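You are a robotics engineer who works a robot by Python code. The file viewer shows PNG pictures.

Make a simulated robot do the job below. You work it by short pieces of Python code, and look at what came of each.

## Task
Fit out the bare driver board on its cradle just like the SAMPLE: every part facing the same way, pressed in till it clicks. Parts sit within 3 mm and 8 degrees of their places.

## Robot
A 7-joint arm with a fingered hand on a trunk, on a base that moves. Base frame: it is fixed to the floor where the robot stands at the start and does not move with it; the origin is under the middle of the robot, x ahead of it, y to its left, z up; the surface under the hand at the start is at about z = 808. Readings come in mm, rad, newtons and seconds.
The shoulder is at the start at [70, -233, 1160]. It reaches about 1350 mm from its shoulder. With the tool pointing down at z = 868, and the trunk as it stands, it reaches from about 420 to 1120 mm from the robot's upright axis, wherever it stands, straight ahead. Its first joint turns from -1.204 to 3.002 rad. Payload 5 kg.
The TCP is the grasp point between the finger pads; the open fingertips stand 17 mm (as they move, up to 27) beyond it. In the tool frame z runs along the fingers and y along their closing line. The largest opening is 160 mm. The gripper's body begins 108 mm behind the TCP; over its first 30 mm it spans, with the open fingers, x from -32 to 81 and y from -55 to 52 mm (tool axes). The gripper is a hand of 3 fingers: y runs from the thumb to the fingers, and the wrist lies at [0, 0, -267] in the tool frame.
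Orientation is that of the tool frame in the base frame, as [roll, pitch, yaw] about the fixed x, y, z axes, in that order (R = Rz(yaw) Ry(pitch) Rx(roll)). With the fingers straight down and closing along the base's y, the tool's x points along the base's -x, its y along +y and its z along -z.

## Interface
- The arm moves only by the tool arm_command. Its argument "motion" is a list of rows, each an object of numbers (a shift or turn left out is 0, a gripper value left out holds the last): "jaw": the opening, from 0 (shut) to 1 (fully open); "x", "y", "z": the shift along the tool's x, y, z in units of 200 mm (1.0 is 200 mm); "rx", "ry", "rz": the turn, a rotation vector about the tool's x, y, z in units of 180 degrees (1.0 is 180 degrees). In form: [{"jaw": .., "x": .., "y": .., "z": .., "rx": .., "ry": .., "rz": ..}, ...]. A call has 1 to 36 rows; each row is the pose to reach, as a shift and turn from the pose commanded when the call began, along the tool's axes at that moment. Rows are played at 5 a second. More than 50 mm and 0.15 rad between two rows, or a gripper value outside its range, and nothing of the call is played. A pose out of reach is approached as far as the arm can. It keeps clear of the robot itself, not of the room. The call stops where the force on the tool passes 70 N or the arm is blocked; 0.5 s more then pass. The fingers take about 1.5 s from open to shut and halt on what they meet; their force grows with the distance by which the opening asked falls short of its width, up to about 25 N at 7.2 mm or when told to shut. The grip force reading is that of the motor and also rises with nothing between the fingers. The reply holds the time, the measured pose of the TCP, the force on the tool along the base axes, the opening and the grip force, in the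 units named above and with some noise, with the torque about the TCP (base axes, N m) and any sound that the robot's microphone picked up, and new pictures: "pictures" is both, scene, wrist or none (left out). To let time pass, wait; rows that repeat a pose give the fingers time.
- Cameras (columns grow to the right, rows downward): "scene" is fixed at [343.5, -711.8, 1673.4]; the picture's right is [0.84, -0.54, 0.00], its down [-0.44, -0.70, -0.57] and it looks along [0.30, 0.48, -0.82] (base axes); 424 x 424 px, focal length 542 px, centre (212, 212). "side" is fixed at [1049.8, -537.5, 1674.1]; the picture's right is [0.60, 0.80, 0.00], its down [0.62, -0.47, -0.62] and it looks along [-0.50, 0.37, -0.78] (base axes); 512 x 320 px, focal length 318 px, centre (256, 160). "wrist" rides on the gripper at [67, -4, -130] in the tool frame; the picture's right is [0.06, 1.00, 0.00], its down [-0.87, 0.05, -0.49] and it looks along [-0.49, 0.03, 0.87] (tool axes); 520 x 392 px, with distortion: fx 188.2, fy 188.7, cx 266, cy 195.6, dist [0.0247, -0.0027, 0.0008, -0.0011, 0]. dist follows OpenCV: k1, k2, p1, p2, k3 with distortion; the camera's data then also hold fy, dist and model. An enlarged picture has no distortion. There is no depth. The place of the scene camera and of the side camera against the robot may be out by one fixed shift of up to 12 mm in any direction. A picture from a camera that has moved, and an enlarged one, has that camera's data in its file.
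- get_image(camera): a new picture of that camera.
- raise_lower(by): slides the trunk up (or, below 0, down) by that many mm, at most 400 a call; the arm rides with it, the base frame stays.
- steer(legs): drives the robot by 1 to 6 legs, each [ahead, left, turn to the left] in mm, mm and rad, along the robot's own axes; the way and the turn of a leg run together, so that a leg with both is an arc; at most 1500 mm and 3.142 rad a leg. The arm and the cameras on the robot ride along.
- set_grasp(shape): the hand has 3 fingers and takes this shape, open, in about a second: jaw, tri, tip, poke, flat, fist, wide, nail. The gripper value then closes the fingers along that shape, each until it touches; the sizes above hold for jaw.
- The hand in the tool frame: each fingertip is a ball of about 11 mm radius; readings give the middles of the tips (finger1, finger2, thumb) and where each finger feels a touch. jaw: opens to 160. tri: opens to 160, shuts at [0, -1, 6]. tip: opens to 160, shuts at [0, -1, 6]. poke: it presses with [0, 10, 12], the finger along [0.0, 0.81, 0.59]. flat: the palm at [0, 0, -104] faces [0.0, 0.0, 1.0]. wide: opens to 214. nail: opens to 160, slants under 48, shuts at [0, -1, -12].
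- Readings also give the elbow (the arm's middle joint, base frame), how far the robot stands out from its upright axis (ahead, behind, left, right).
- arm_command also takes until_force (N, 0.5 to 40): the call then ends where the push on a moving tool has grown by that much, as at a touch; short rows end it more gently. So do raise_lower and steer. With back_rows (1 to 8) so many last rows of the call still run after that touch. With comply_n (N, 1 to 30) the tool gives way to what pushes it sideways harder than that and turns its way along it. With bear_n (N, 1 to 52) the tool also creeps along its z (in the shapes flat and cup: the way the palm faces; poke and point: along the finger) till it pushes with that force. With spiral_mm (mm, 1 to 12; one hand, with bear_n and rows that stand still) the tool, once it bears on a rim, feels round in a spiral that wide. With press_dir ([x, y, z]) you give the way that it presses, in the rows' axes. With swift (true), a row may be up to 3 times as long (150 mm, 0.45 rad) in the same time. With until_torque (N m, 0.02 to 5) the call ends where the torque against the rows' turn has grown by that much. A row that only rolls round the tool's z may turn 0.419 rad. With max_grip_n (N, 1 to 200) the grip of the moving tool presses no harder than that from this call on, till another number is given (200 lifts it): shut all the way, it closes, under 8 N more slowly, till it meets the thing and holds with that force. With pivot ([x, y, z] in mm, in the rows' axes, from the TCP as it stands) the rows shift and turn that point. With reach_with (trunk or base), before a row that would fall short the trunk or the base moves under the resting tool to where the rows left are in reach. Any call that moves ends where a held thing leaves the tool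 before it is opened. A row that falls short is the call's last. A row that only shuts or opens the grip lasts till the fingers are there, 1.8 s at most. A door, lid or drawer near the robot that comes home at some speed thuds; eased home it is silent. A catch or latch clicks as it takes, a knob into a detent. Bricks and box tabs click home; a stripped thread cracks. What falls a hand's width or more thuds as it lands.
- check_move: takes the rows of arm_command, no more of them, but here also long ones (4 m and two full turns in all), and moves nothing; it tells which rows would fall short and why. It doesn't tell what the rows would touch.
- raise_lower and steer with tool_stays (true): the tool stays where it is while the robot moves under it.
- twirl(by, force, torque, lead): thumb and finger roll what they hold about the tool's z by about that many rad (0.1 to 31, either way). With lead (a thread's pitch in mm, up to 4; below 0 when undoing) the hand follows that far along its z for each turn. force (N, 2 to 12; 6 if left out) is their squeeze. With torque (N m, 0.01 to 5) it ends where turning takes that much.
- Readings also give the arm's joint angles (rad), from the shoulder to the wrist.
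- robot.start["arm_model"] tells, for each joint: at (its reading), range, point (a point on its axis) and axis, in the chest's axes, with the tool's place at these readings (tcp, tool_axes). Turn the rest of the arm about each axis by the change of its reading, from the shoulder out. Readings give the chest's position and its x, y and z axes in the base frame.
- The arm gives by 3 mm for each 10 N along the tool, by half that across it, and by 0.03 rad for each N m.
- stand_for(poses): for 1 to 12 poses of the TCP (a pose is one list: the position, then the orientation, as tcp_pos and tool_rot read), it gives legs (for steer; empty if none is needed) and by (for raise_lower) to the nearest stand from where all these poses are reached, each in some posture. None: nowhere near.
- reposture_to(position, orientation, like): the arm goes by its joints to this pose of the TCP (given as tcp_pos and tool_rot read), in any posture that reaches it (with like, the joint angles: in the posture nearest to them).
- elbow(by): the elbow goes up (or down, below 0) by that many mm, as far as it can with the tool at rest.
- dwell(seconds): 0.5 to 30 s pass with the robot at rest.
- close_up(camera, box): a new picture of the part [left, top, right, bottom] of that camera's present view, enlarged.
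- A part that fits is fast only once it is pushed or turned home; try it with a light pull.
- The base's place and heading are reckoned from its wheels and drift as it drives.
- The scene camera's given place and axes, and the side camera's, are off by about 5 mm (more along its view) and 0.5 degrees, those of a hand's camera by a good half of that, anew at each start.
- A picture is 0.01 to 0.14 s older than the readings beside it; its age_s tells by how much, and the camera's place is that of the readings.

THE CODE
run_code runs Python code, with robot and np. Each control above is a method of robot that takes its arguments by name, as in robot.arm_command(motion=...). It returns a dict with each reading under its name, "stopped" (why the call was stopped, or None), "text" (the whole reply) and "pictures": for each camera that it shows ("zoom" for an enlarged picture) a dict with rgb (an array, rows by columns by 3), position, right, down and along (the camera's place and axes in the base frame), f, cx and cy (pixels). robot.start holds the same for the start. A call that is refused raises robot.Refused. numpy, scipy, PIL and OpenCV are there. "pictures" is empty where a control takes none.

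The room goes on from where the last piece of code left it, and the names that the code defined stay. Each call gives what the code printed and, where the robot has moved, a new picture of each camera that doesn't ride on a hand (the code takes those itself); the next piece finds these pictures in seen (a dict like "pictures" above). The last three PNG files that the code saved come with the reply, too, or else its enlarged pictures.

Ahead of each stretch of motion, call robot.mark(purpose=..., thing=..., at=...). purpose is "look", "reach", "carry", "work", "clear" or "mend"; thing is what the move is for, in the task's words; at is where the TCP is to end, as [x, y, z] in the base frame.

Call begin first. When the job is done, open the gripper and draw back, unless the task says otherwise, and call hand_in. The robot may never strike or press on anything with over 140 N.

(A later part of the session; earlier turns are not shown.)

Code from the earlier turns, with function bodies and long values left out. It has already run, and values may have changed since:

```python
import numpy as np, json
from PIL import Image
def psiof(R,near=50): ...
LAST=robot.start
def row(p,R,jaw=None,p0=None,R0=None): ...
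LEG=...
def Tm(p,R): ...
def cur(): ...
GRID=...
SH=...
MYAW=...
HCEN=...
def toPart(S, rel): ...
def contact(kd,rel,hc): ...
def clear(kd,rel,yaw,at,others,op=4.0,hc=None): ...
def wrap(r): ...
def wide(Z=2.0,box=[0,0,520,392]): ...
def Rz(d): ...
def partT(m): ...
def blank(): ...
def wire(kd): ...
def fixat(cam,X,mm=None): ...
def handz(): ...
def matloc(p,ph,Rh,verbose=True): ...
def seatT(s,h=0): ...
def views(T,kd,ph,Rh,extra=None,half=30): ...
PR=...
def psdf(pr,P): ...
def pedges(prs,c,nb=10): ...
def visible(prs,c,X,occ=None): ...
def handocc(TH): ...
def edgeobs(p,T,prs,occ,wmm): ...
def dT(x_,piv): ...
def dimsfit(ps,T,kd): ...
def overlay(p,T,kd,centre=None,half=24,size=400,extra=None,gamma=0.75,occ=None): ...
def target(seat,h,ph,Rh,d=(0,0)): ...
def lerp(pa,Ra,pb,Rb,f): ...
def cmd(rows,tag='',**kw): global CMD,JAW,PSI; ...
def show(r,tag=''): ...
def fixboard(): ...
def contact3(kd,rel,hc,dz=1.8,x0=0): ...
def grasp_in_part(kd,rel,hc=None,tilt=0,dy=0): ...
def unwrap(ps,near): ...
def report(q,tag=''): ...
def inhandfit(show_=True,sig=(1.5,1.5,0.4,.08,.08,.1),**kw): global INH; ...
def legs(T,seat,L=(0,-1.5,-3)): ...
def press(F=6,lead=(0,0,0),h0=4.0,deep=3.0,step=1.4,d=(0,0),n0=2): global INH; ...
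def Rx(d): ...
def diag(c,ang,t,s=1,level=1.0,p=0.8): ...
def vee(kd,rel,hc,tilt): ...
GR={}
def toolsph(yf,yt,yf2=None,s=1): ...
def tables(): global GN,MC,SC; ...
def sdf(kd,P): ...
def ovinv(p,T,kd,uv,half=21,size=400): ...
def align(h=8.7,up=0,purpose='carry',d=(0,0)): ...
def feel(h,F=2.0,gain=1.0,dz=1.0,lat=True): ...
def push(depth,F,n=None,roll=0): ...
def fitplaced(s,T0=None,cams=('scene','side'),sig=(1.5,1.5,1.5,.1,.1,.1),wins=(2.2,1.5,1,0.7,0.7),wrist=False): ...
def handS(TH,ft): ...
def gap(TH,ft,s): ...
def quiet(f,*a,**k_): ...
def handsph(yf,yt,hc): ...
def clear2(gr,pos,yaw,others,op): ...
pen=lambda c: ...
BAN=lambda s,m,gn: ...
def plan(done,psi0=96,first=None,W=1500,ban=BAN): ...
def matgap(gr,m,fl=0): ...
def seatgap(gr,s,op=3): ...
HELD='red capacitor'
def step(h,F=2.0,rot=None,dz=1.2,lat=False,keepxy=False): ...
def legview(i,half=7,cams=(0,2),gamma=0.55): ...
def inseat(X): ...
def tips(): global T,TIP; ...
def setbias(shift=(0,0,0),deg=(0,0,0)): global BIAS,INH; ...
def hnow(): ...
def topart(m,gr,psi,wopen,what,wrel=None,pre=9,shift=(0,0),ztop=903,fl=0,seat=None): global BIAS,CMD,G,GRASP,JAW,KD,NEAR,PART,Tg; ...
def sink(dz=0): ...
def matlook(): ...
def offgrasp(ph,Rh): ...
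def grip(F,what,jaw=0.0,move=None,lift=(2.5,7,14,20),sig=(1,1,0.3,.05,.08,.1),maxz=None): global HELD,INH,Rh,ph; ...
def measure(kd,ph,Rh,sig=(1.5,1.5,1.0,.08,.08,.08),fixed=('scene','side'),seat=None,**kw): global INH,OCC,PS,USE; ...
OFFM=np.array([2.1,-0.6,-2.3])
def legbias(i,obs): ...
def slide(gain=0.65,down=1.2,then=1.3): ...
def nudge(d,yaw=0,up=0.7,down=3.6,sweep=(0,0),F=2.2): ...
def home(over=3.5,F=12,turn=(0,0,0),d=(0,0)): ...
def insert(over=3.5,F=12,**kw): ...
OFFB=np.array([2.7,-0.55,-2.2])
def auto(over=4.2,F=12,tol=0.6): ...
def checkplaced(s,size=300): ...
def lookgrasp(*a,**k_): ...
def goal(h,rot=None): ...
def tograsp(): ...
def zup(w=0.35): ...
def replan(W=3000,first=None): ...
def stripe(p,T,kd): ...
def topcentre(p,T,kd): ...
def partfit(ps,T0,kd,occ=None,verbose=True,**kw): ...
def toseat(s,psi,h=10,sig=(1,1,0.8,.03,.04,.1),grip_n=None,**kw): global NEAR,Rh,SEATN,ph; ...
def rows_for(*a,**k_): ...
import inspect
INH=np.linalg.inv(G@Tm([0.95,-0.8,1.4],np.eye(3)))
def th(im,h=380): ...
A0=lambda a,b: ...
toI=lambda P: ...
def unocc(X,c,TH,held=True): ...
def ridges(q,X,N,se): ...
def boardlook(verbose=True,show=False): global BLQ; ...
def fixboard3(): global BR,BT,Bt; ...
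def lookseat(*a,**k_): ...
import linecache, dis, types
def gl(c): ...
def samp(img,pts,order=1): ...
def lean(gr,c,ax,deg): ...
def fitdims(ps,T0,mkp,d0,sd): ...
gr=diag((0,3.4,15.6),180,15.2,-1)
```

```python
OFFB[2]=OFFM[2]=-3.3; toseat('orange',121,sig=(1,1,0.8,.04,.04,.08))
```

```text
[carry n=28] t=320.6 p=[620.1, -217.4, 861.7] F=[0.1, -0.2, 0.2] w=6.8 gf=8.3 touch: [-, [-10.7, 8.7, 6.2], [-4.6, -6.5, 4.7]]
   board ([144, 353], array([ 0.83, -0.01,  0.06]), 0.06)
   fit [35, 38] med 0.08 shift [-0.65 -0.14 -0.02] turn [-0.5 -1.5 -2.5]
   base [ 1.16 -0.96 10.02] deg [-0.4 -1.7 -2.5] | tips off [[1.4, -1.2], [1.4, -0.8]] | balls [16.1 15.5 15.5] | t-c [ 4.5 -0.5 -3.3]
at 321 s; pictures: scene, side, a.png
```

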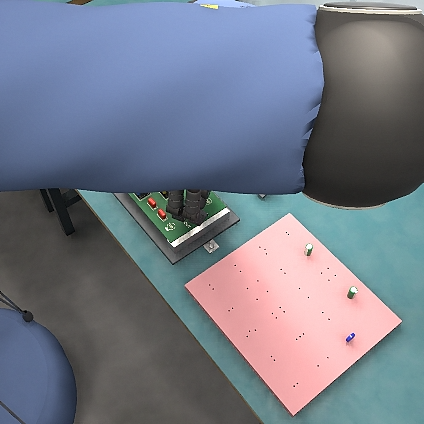

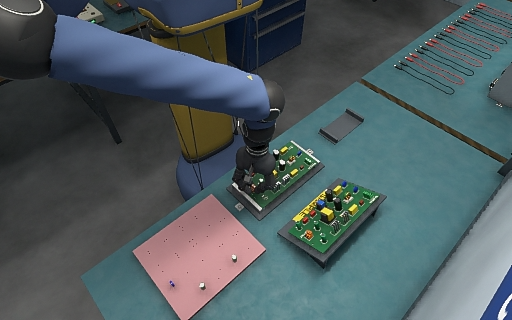

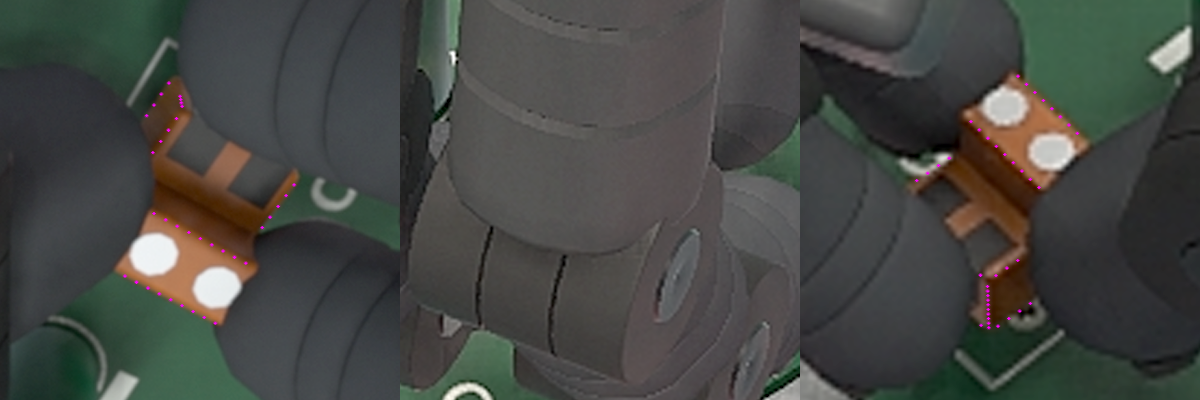

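```python
OFFB[:2]=[3.5,-0.2]; step(7.8); print(LAST['fingertips'], BLQ); inv=legview(0,cams=(0,2))
```

```text
[step n=2] t=321.5 p=[619.7, -216.9, 860.0] F=[-0.4, 0.3, 0.3] w=6.8 gf=7.8 touch: [-, [-11.0, 7.8, 5.6], [-5.0, -6.1, 4.4]]
   fit [34, 36] med 0.12 shift [-0.04 -0.01 -0.07] turn [-0.2 -0.7 -0.8]
   base [0.2  0.85 7.81] deg [-0.4 -2.4 -0.7] | tips off [[0.5, 0.7], [0.5, 0.8]] | balls [16.  15.8 15.4] | t-c [ 3.9  0.6 -3.2]
[[14.9, 8.7, 4.8], [-15.0, 14.8, 6.1], [0.1, -14.9, 3.7]] (192, 3, 0.04, array([0.04, 0.05, 0.08]), array([-0.663,  0.451,  0.839, -0.003, -0.002, -0.001]))
at 321 s; pictures: scene, side, a.png, b.png
```

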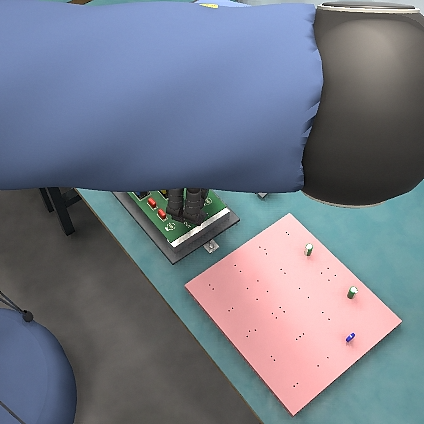

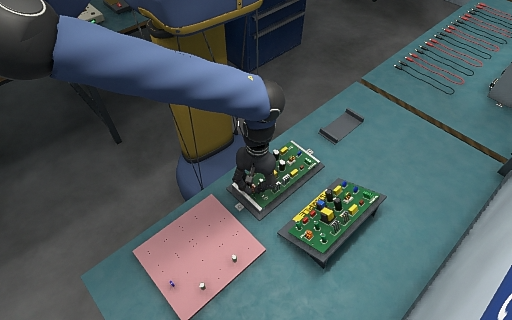

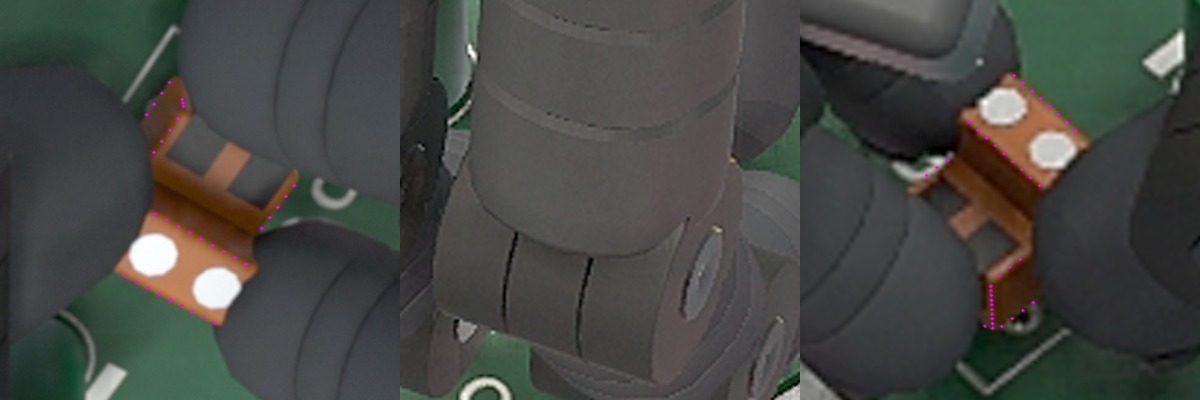

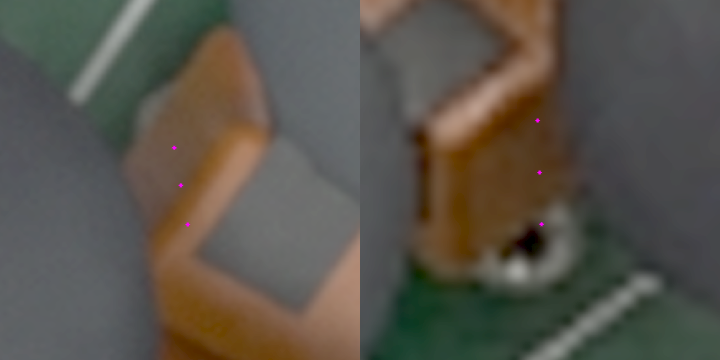

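```python
OFFB[:2]=[3.7,0.2]; ok=insert(4.0,13,lat=True,rot=False)
```

```text
[step n=4] t=322.6 p=[618.8, -218.5, 857.5] F=[-0.3, -0.7, 0.2] w=6.8 gf=8.1 touch: [-, [-10.7, 7.4, 6.4], [-4.9, -6.0, 4.3]]
   fit [34, 36] med 0.1 shift [-0.08  0.   -0.04] turn [ 0.  -0.3  0.3]
   base [ 0.19 -0.53  5.11] deg [-0.4 -2.7 -0.5] | tips off [[0.5, -0.6], [0.5, -0.6]] | balls [16.1 15.9 15.3] | t-c [ 4.3 -0.3 -2.6]
[press n=7] t=324.3 p=[619.4, -217.8, 852.2] F=[1.8, -1.5, 8.7] w=7.9 gf=8.1 touch: [-, [-10.9, 6.1, 5.6], [-4.7, -9.2, 8.4]] | heard: snap
   SNAPPED
at 324 s; pictures: scene, side, a.png, z.png
```

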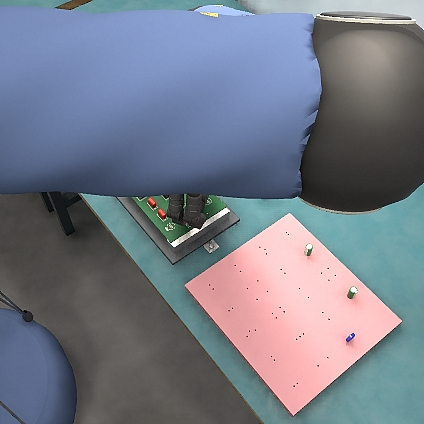

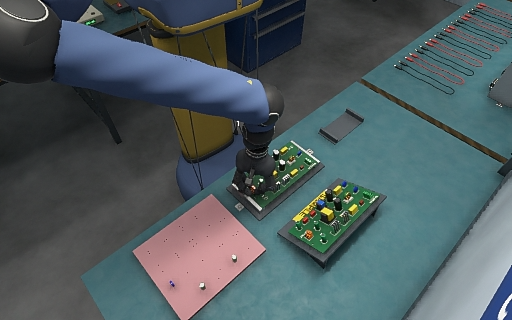

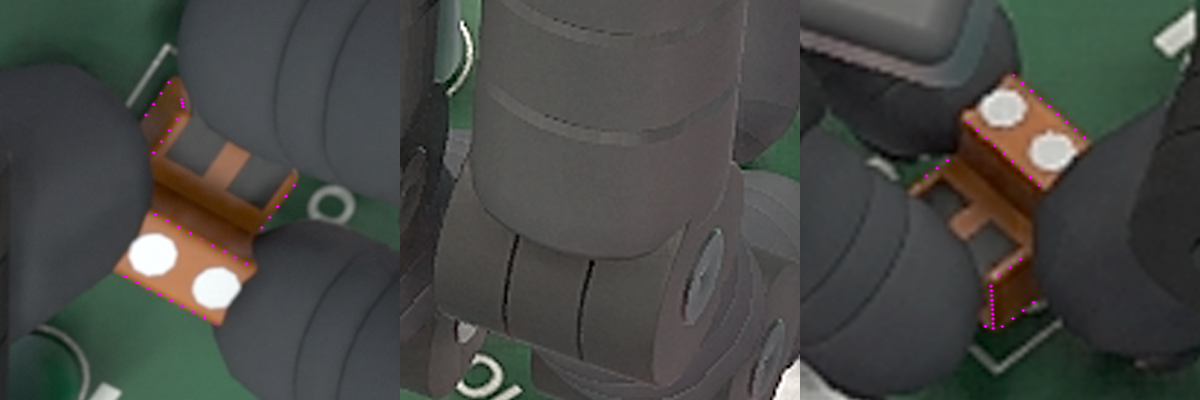

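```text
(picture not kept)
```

```python
gr=GR['sm','v90']; print(gr['w'],gr['G'][:3,3],MYAW['smB'],MYAW['smA']); OFFM[:]=[2.7,0,-3.0]
topart('smB',gr,96,max(gr['w'],0)+10,'small green capacitor on the mat',wrel=17,seat='sm1',shift=(0.2,-0.2))
```

```text
-0.6499999999961155 [ 5.84575457e+00 -1.29801826e-15  2.64815040e+01] 0 90
gaps mat {} seat {} w -0.6
[let go n=2] t=325.6 p=[617.4, -218.1, 850.9] F=[0.3, -0.7, 2.6] w=17.0 gf=0.0 touch: [-, -, [-5.0, -19.0, 17.4]]
[to smB n=11] t=328.1 p=[762.1, -381.6, 848.2] F=[0.9, 0.5, 0.3] w=9.3 gf=0.1 
   off the grasp (tool) [ 0.21  1.16 -8.15] [0.001 0.    0.001] t-c [ 2.2 -0.3 -3.8]
at 328 s; pictures: scene, side, a.png
```

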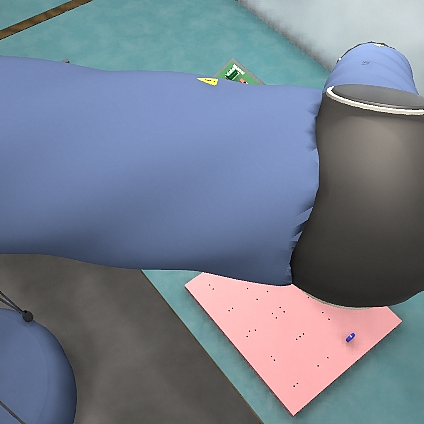

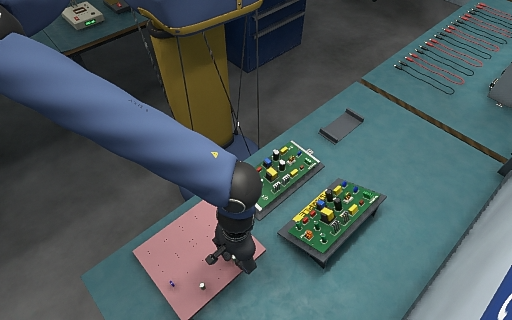

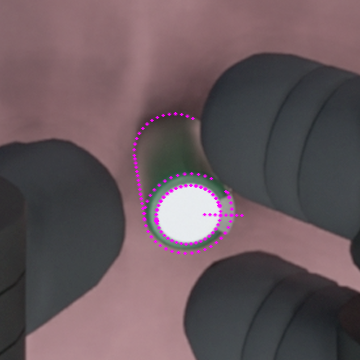

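```python
OFFM[2]=-3.6; sink()
try: checkplaced('orange')
except Exception as e: print(e)
```

```text
[sink n=3] t=329.1 p=[762.1, -382.6, 838.5] F=[-0.4, -0.1, 1.1] w=9.5 gf=0.1 
   off the grasp (tool) [ 0.3  -0.6   0.75] [-0.001 -0.002  0.001] t-c [ 2.9 -0.4 -4.5]
need at least one array to concatenate
at 329 s; pictures: scene, side, a.png
```

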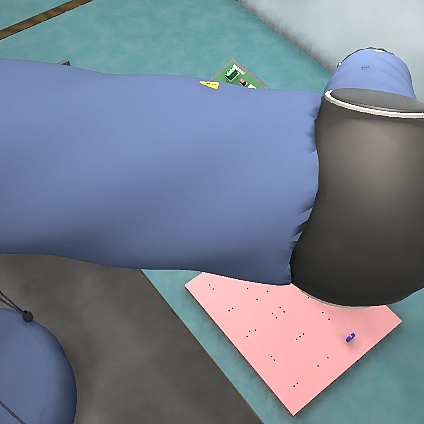

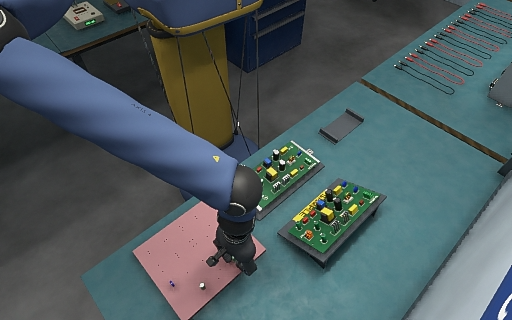

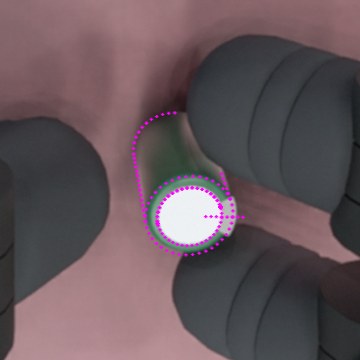

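```python
grip(1.5,'small green capacitor',lift=None,sig=(1,1,0.3,.04,.04,.01)); print(INH@[0,0,20.5,1])
```

```text
[close n=1] t=330.0 p=[762.3, -382.6, 838.7] F=[-0.7, -1.0, 1.3] w=1.7 gf=2.2 mean force: [0.01, -0.15, 0.02] | touch: [[5.8, 6.5, 6.3], [-5.5, 7.4, 6.2], [0.1, -0.7, 4.8]]
   off the grasp (tool) [0.25 0.04 0.98] [-0.    -0.002  0.001] t-c [ 2.3 -0.4 -4.6]
   top moved [0.25  0.125] 0.96
   fit [127] med 0.04 shift [-0.03  0.01  0.  ] turn [ 0.1  0.3 -0. ]
   stripe [(0.0, 58)]
   tips [[14.8, 10.5, 5.9], [-15.0, 10.4, 6.3], [0.2, -12.1, 4.0]]
[-0.36944173  5.08506664  5.42209781  1.        ]
at 330 s; pictures: scene, side, a.png
```

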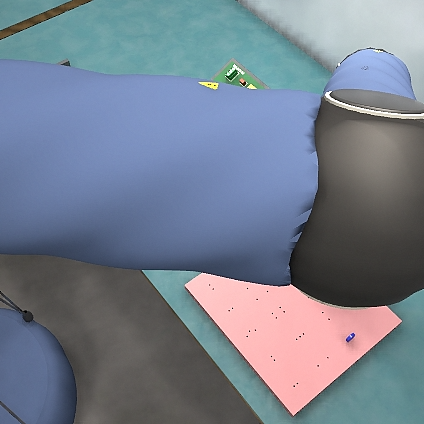

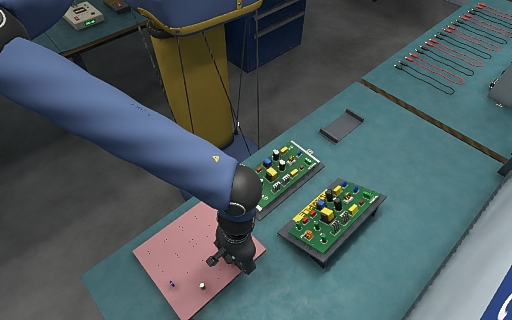

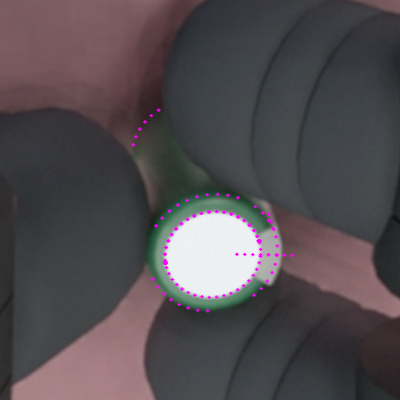

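```python
def liftup(sig,lift=(2.5,7,14,20)):
    p0,R0=cur(); robot.mark(purpose='carry',thing=HELD,at=[float(v) for v in p0+[0,0,lift[-1]]])
    r=cmd([row(p0+[0,0,d],R0) for d in lift],'lift'); Image.fromarray(inhandfit(sig=sig,wins=(1.5,1,0.7,0.7))).save('a.png'); print(r['fingertips'])
liftup((1,1,0.3,.04,.04,.01)); print(INH@[0,0,20.5,1])
```

```text
[lift n=4] t=331.5 p=[765.2, -383.5, 857.8] F=[-0.2, -0.7, -1.0] w=0.1 gf=1.4 touch: [[5.9, 7.1, 5.8], [-5.5, 7.0, 6.1], [0.3, -1.5, 6.0]]
   top moved [-0.5  0. ] 0.96
   fit [113] med 0.03 shift [ 0.01 -0.05  0.02] turn [-0.2 -0.4 -0. ]
   stripe [(0.0, 58)]
[[14.2, 10.1, 6.5], [-14.3, 9.9, 6.4], [0.1, -11.4, 4.4]]
[-0.32956427  5.5840067   5.44372179  1.        ]
at 331 s; pictures: scene, side, a.png
```

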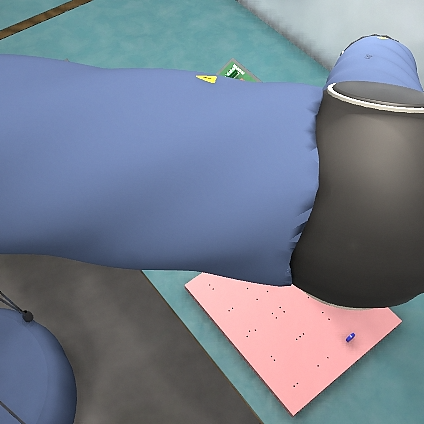

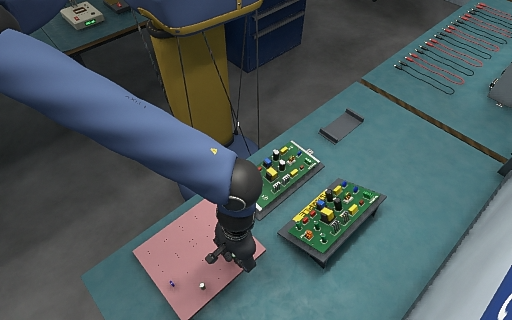

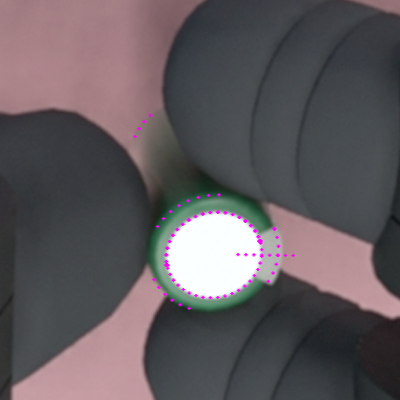

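```python
_s=inspect.getsource(toseat).replace('p0[1]>-380','p0[1]>-400'); exec(_s)
OFFB[:]=[3.5,-0.1,-3.0]; toseat('sm1',96,sig=(1,1,0.8,.06,.06,.01),grip_n=1.2); print(INH@[0,0,20.5,1])
```

```text
[carry n=11] t=334.2 p=[663.4, -200.3, 867.5] F=[-0.6, -0.7, 0.3] w=0.1 gf=0.9 touch: [[6.0, 7.6, 5.5], [-5.5, 7.2, 6.1], [-0.4, -1.1, 5.9]]
   board ([211, 217], array([0.79, 0.01, 0.05]), 0.05)
   top moved [0. 0.] 0.96
   fit [115, 55, 121] med 0.09 shift [-0.05 -0.11  0.06] turn [-0.2  0.2  0. ]
   stripe [(-0.5, 59), (53.0, 34), (2.0, 60)]
   base [ 0.68  0.28 10.57] deg [-0.4  0.2 -0.5] | tips off [[0.7, 0.2], [0.6, 0.2]] | balls [19.6 19.9 20.2] | t-c [ 4.3  0.6 -2.5]
[-0.22418579  5.63131088  5.38934005  1.        ]
at 334 s; pictures: scene, side, a.png
```

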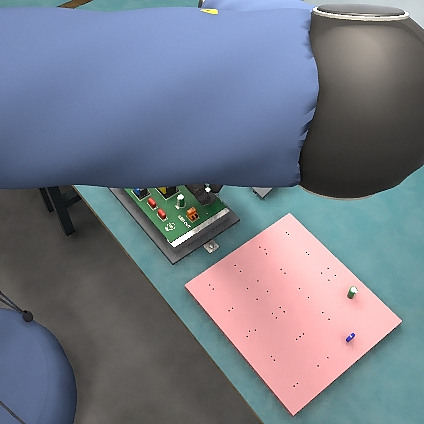

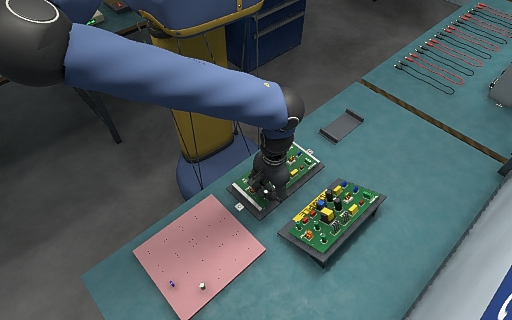

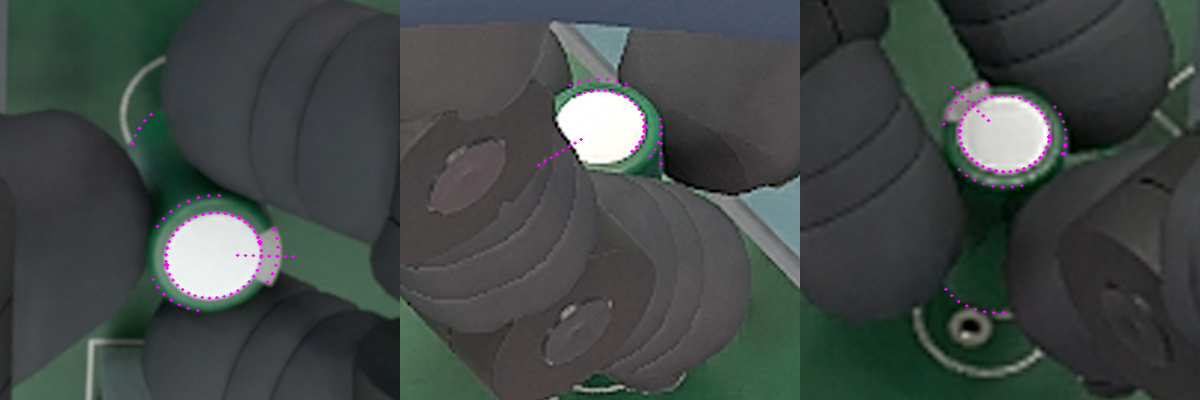

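```python
OFFB[:2]=[3.9,0.2]; step(7.8); print(INH@[0,0,20.5,1],BLQ)
```

```text
[step n=3] t=335.2 p=[662.9, -198.8, 865.8] F=[-0.1, -0.2, 0.7] w=0.1 gf=1.3 touch: [[6.8, 6.7, 6.0], [-6.0, 7.7, 6.4], [0.0, -0.6, 5.8]]
   top moved [0.    0.125] 0.96
   fit [115, 55, 120] med 0.07 shift [ 0.   -0.07  0.04] turn [ 0.1 -0.1  0. ]
   stripe [(0.5, 59), (52.5, 35), (1.5, 57)]
   base [-0.06 -0.35  7.86] deg [-0.3  0.1  0. ] | tips off [[-0.1, -0.4], [-0.1, -0.4]] | balls [19.6 19.9 20.1] | t-c [ 3.9 -0.2 -2.7]
[-0.27256719  5.63085001  5.35212686  1.        ] (227, 4, 0.05, array([0.03, 0.03, 0.08]), array([-0.142,  0.226, -0.043, -0.004, -0.001, -0.   ]))
at 335 s; pictures: scene, side, a.png
```

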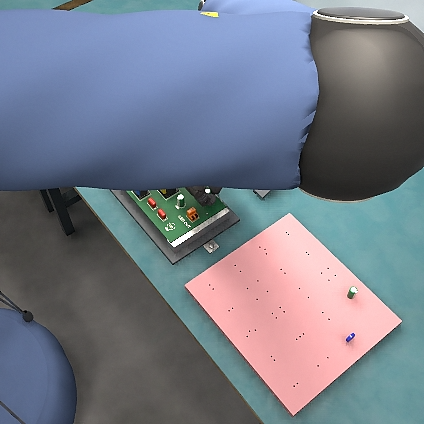

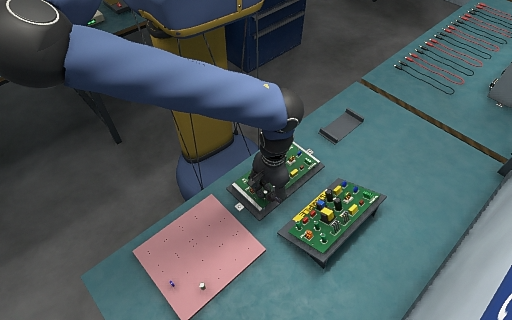

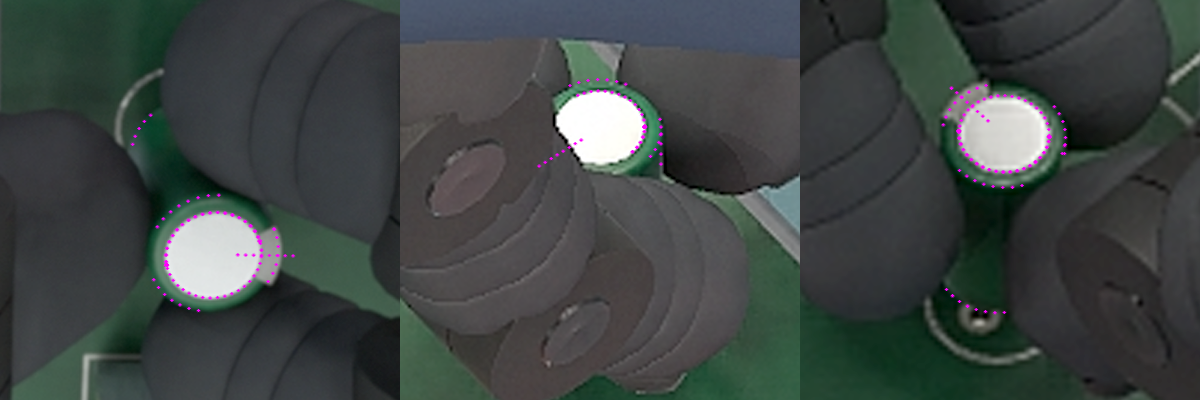

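```python
z0=(INH@[0,0,20.5,1])[2]; r=step(4.5,keepxy=True,F=1.6); z1=(INH@[0,0,20.5,1])[2]; print(z0,z1)
if hnow()<5.9 and z0-z1<0.4 and r['ft_force'][2]<1.6: ok=home(2.8,8)
```

```text
[step n=3] t=336.2 p=[661.5, -198.8, 858.9] F=[-0.2, 0.5, -0.7] w=0.1 gf=1.3 touch: [[6.4, 6.8, 6.2], [-6.6, 7.3, 4.9], [-0.6, -1.0, 6.0]]
   top moved [0. 0.] 0.96
   fit [115, 55, 119] med 0.11 shift [ 0.01 -0.12 -0.  ] turn [-0.4 -0.4 -0. ]
   stripe [(-1.0, 60), (51.5, 37), (1.5, 59)]
   base [-0.37 -0.29  3.75] deg [-0.7 -0.3 -1. ] | tips off [[-0.3, -0.4], [-0.4, -0.4]] | balls [19.5 20.  20. ] | t-c [ 3.5  0.  -3.5]
5.352126861753764 5.354280128925758
[press n=5] t=337.7 p=[663.2, -199.5, 856.1] F=[-1.3, 0.8, 3.3] w=0.1 gf=1.2 touch: [[5.6, 6.9, 6.0], [-6.5, 7.1, 6.3], [-0.6, -1.2, 6.0]] | heard: snap
   SNAPPED
at 338 s; pictures: scene, side, a.png, z.png
```

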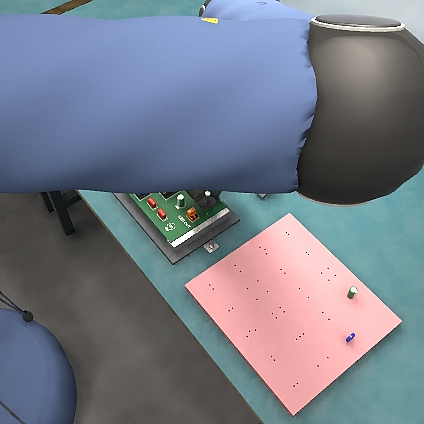

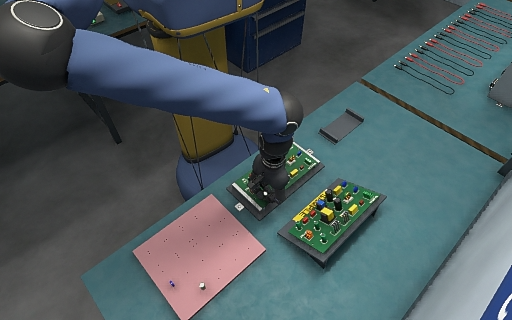

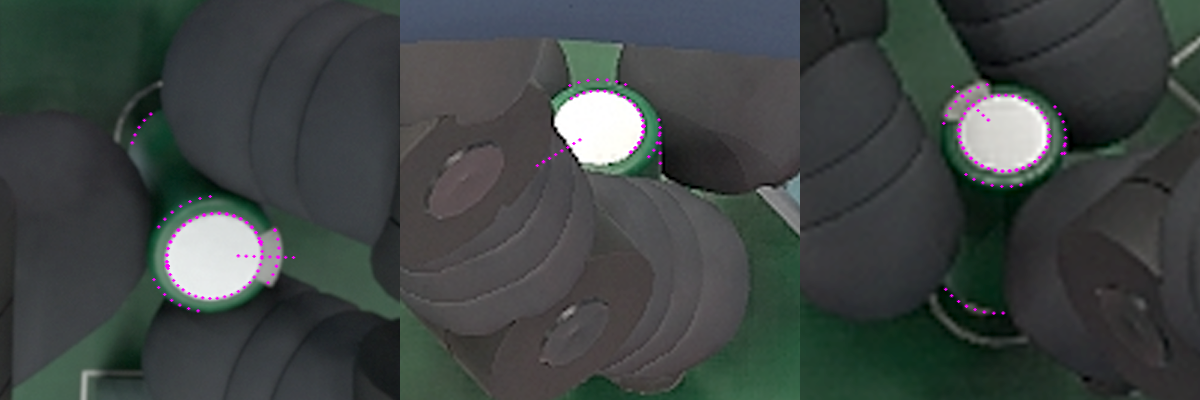

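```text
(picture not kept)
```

```python
gr=GR['sm','v0']; OFFM[:]=[2.5,-0.2,-3.5]
topart('smA',gr,96,10,'last small green capacitor on the mat',wrel=10,seat='sm3')
```

```text
gaps mat {} seat {'red2': 5.9} w -0.6
[let go n=2] t=338.8 p=[661.3, -199.4, 855.0] F=[0.3, 0.0, 0.1] w=8.8 gf=0.1 
[to smA n=14] t=342.0 p=[773.6, -489.7, 850.1] F=[0.2, -0.9, 0.1] w=8.9 gf=0.1 
   off the grasp (tool) [-0.81  1.69 -9.66] [-0.004 -0.002  0.001] t-c [ 1.5  0.5 -2.7]
at 342 s; pictures: scene, side, a.png
```

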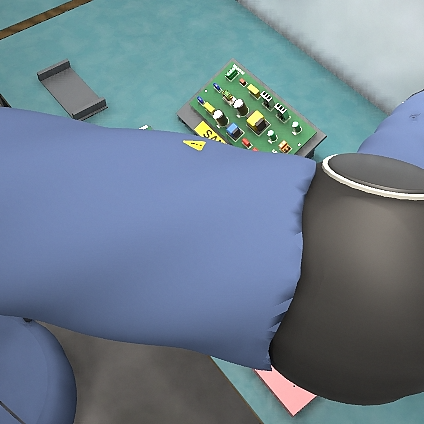

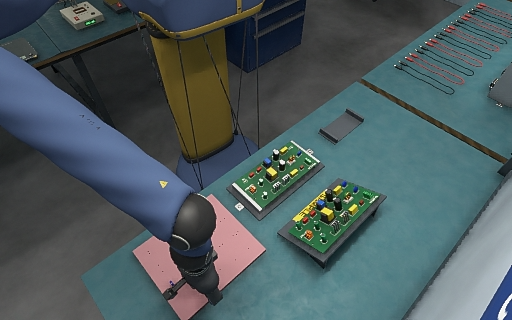

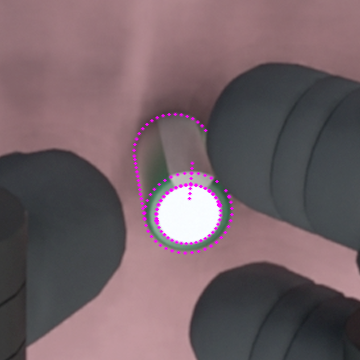

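```python
OFFM[2]=-3.0; sink(); a_=Image.open('a.png').copy()
checkplaced('orange'); Image.open('a.png').save('b.png'); a_.save('a.png'); checkplaced('sm1')
```

```text
[sink n=3] t=343.0 p=[774.8, -489.6, 839.8] F=[0.6, 0.4, 0.0] w=8.9 gf=0.1 
   off the grasp (tool) [ 0.61 -0.38 -0.19] [-0.002 -0.001  0.001] t-c [ 2.3 -0.3 -2.8]
   placed orange: off [ 0.4 -0.3 -0.2] deg [-0.9 -0.8 -1.4] | board ([539], array([ 0.6 , -0.17, -0.07]), 0.06)
   placed sm1: off [ 0.4 -0.5  0. ] deg [-1.1 -0.8  0. ] | board ([542], array([ 0.6 , -0.17, -0.07]), 0.06)
at 343 s; pictures: scene, side, b.png, a.png
```

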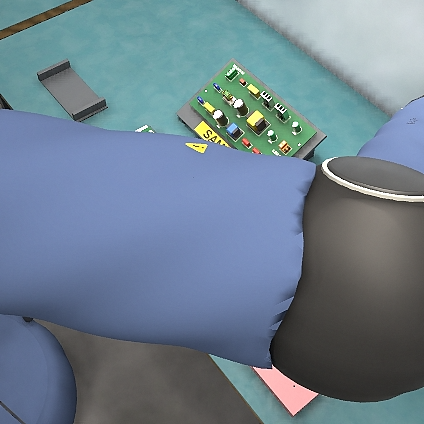

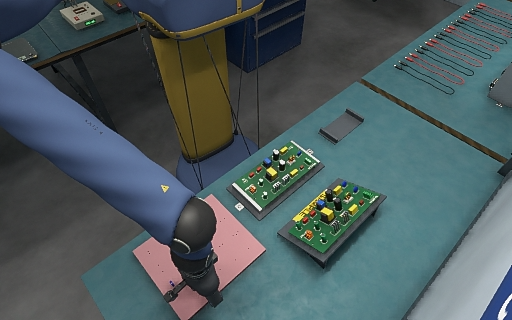

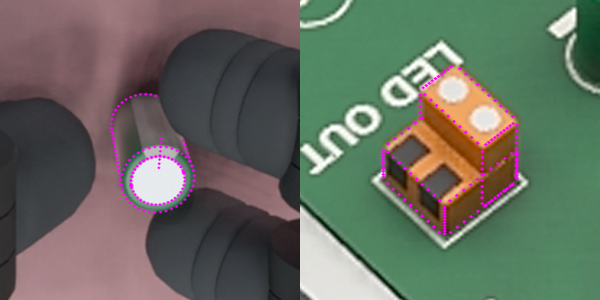

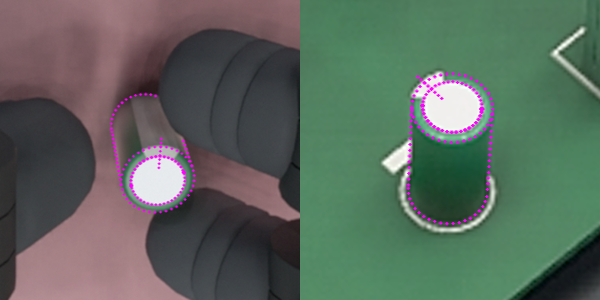

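```python
grip(1.5,'small green capacitor',lift=None,sig=(1,1,0.3,.04,.04,.01)); c_=INH@[0,0,20.5,1]; print(c_,LAST['touch'])
if 4<c_[1]<7 and all(t is not None and len(t)==3 for t in LAST['touch']):
    liftup((1,1,0.3,.04,.04,.01)); print(INH@[0,0,20.5,1])
```

```text
[close n=1] t=343.9 p=[774.7, -489.6, 839.8] F=[1.0, 0.5, 0.1] w=0.2 gf=1.4 mean force: [0.04, 0.07, 0.37] | touch: [[6.4, 7.8, 6.1], [-6.6, 7.4, 5.6], [-0.2, -0.9, 6.3]]
   off the grasp (tool) [ 0.51 -0.25 -0.4 ] [-0.001 -0.001  0.001] t-c [ 2.2 -0.2 -2.5]
   top moved [0.25 0.  ] 0.95
   fit [117] med 0.04 shift [ 0.08  0.03 -0.  ] turn [-0.   0.1 -0. ]
   stripe [(-3.0, 60)]
   tips [[14.6, 9.8, 5.4], [-15.4, 11.6, 5.8], [0.1, -12.4, 4.7]]
[-0.82232605  5.63235177  6.83442063  1.        ] [[6.4, 7.8, 6.1], [-6.6, 7.4, 5.6], [-0.2, -0.9, 6.3]]
[lift n=4] t=345.1 p=[775.9, -490.6, 859.3] F=[0.9, 0.3, -0.5] w=0.5 gf=1.4 touch: [[6.1, 8.0, 6.0], [-7.6, 8.4, 6.4], [0.2, 0.4, 5.7]]
   top moved [-0.125  0.25 ] 0.95
   fit [113] med 0.04 shift [-0.06  0.11 -0.02] turn [-0.1  1.6  0. ]
   stripe [(-1.0, 60)]
[[14.6, 9.8, 5.4], [-14.7, 11.5, 7.3], [-1.2, -11.5, 4.5]]
[-0.69970824  6.00167531  6.88080561  1.        ]
at 345 s; pictures: scene, side, a.png
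```

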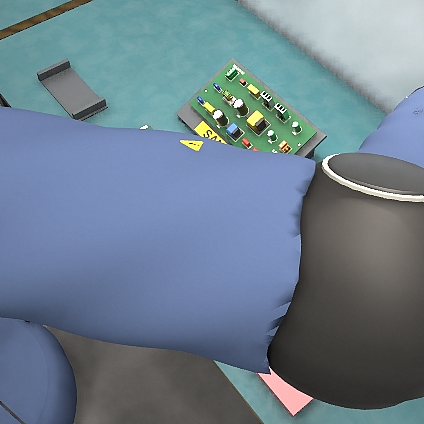

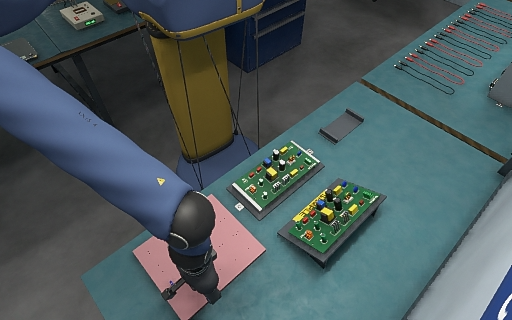

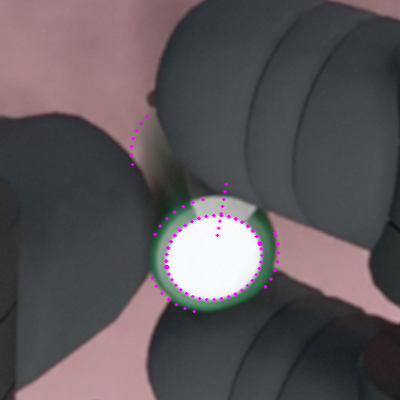

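```python
INH=INH@dT(np.r_[0,0,0,0,np.radians(-1.2),0],np.array([0,0,24.])); OFFB[:]=[3.2,0.0,-3.0]
toseat('sm3',6,sig=(1,1,0.8,.06,.06,.01),grip_n=1.2); print(INH@[0,0,20.5,1],BLQ)
```

```text
[carry n=16] t=348.8 p=[569.4, -219.0, 869.4] F=[0.2, -0.2, 0.4] w=0.5 gf=1.0 touch: [[6.2, 7.8, 5.8], [-6.9, 8.3, 6.6], [0.2, -0.4, 5.7]]
   board ([82, 511], array([ 0.61, -0.17, -0.09]), 0.06)
   top moved [0.125 0.125] 0.86
   fit [118, 123] med 0.1 shift [-0.33  0.09  0.22] turn [-0.2  0.9  0. ]
   stripe [(1.5, 57), (1.0, 54)]
   base [-0.99  0.81 10.42] deg [-0.1  0.9  1.6] | tips off [[-1.2, 0.8], [-1.0, 0.8]] | balls [21.7 21.6 21.2] | t-c [ 2.6  0.6 -2.8]
[-0.60524411  6.2439047   6.68189454  1.        ] (99, 0, 0.05, array([0.08, 0.06, 0.1 ]), array([-0.428,  0.939,  0.065, -0.001, -0.001, -0.001]))
at 349 s; pictures: scene, side, a.png
```

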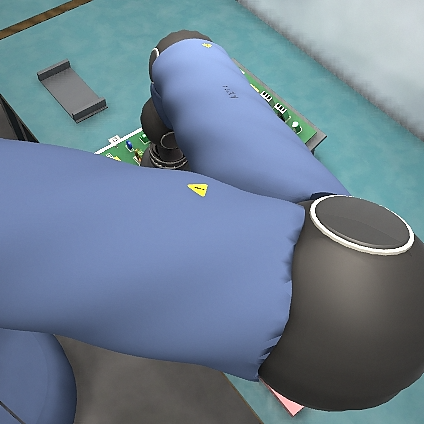

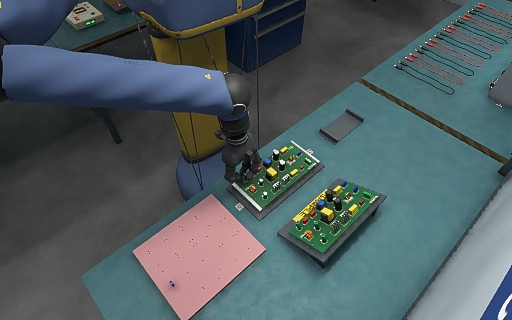

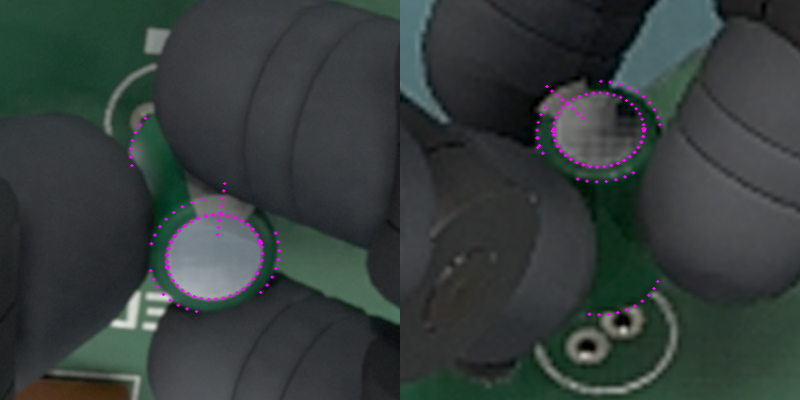

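```python
OFFB[:2]=[3.0,0.2]; step(7.8); print(INH@[0,0,20.5,1],BLQ); inv=legview(1,cams=(0,1+len(USE)-1 if False else 2))
```

```text
[step n=3] t=349.8 p=[570.8, -220.4, 865.6] F=[0.3, -0.7, 0.3] w=0.5 gf=1.3 touch: [[5.4, 6.9, 5.9], [-7.0, 8.2, 5.8], [-0.4, 0.2, 5.4]]
   top moved [ 0.    -0.125] 0.89
   fit [116, 125] med 0.07 shift [-0.03  0.12  0.06] turn [ 0.2 -0.1 -0. ]
   stripe [(0.0, 56), (-2.5, 59)]
   base [0.85 0.13 7.73] deg [0.1 0.8 1.6] | tips off [[0.7, 0.1], [0.8, 0.1]] | balls [21.6 21.4 21.2] | t-c [ 3.6  0.4 -3. ]
[-0.57189731  6.24287245  6.6160882   1.        ] (103, 0, 0.04, array([0.07, 0.05, 0.1 ]), array([ 8.200e-02,  1.776e+00,  1.111e+00, -1.000e-03, -1.000e-03,
       -0.000e+00]))
at 350 s; pictures: scene, side, a.png, b.png
```

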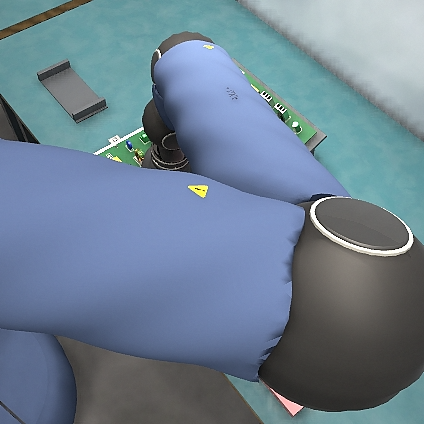

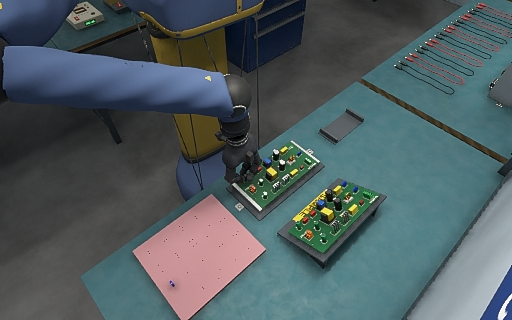

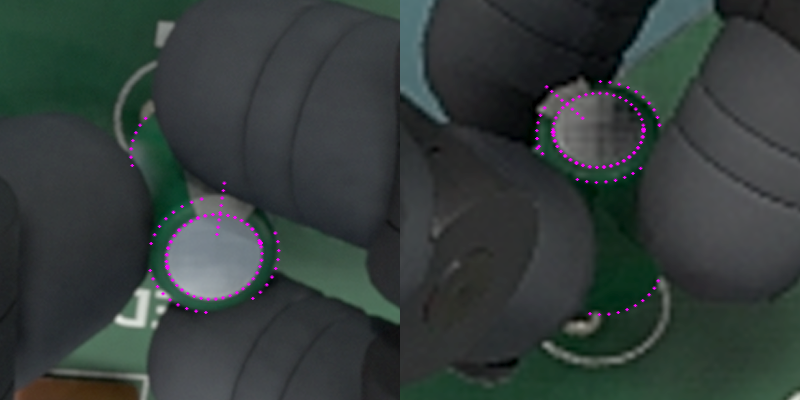

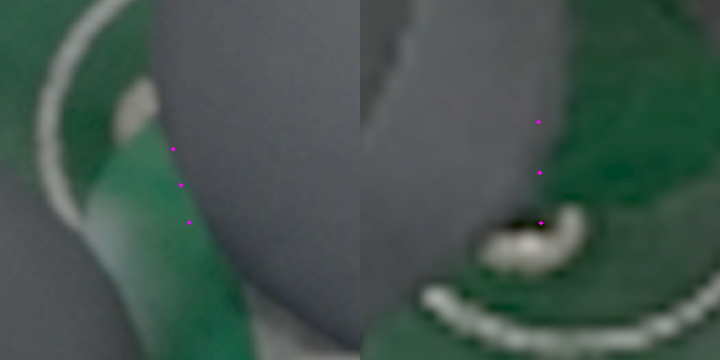

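```python
OFFB[:2]=[3.3,0.3]; z0=(INH@[0,0,20.5,1])[2]; r=step(4.7,lat=True,F=1.6,rot=False); z1=(INH@[0,0,20.5,1])[2]; print(z0,z1)
if hnow()<5.9 and z0-z1<0.4 and r['ft_force'][2]<1.6 and np.hypot(*TIP[:,:2].T).max()<1.0: ok=home(2.8,8)
```

```text
[step n=4] t=351.1 p=[571.3, -219.1, 862.2] F=[0.4, -0.4, 0.2] w=0.5 gf=1.0 touch: [[5.4, 7.7, 5.7], [-6.4, 7.7, 6.3], [0.3, -0.2, 5.9]]
   top moved [ 0.    -0.125] 0.93
   fit [120, 126] med 0.1 shift [-0.03  0.13  0.03] turn [-0.2  0.2  0. ]
   stripe [(0.5, 57), (-3.0, 58)]
   base [0.09 0.18 3.79] deg [0.  1.1 2.2] | tips off [[-0.1, 0.2], [0.1, 0.2]] | balls [21.6 21.5 21.1] | t-c [ 3.4  0.6 -3.9]
6.616088200356977 6.58230317054182
[press n=5] t=352.4 p=[570.0, -220.2, 856.9] F=[1.5, 0.9, 2.9] w=0.5 gf=2.1 touch: [[6.2, 7.4, 5.7], [-6.8, 7.8, 6.4], [0.2, 0.0, 4.8]] | heard: snap
   SNAPPED
at 352 s; pictures: scene, side, a.png, z.png
```

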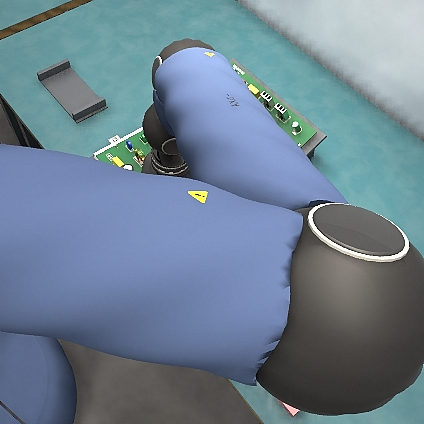

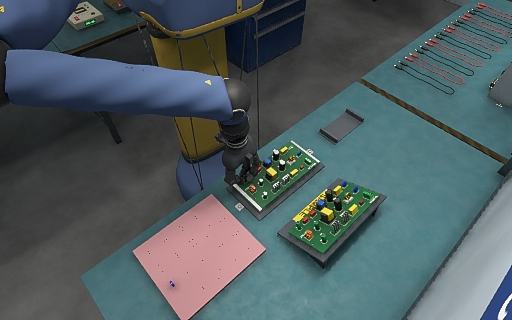

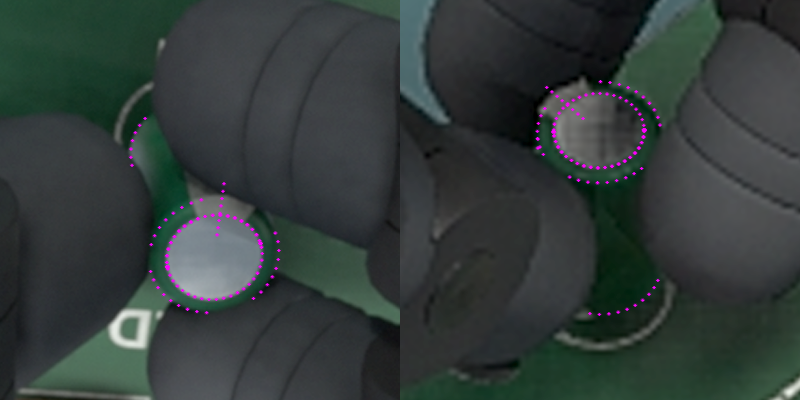

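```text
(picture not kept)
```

```python
print(SH['disc'],PR['disc'],LEG['disc2'],MYAW['discB'],HCEN['disc'],GRID['discB'])
for key in [k_ for k_ in GR if k_[0]=='disc']:
    gr=GR[key]; ps=psiof((seatT('disc2')@gr['G'])[:3,:3],60)
    print(key,round(gr['w'],1),'place',round(ps),seatgap(gr,'disc2'),[(fl,round(psiof((partT('discB')@Tm([0,0,0],Rz(fl))@gr['G'])[:3,:3],60))) for fl in (0,180)],gr['G'][:3,3].round(1))
pz=[fixat('side',partT('discB')[:3,3]+[0,0,10]),fixat('side',seatT('disc1')[:3,3]+[0,0,10]),fixat('scene',seatT('disc1')[:3,3]+[0,0,10])]
Image.fromarray(np.hstack([overlay(pz[0],partT('discB'),'disc',half=19,size=420)]+[overlay(p_,seatT('disc1'),'disc',half=19,size=420) for p_ in pz[1:]])).save('a.png')
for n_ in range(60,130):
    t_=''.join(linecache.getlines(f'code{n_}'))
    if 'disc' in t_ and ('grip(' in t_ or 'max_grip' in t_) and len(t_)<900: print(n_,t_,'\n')
```

```text
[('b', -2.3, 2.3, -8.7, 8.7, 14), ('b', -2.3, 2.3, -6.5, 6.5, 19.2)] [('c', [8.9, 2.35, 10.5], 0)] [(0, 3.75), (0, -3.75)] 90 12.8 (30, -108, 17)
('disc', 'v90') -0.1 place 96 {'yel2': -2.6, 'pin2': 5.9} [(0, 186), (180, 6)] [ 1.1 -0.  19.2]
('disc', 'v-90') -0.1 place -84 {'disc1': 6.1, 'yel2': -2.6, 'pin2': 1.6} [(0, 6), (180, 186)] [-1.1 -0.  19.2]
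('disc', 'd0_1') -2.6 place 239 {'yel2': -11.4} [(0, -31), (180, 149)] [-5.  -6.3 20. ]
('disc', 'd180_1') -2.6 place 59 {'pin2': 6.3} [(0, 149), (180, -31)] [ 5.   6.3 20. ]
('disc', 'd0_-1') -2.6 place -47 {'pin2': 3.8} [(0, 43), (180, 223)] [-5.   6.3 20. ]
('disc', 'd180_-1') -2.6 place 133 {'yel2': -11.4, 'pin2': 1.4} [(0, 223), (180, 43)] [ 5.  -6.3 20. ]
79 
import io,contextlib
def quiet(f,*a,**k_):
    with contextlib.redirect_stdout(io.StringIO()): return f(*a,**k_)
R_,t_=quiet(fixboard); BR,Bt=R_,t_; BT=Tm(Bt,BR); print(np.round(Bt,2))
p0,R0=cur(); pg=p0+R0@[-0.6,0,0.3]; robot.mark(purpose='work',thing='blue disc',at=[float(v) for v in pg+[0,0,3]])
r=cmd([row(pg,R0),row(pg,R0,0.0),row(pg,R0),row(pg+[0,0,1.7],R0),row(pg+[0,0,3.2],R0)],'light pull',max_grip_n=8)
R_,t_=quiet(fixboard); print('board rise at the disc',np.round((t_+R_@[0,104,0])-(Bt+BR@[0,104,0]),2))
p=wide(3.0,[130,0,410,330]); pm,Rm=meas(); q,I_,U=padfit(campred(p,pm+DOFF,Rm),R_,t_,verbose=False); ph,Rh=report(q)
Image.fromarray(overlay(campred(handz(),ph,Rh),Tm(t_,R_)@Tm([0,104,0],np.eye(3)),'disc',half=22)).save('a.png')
at 352 s; pictures: a.png
```

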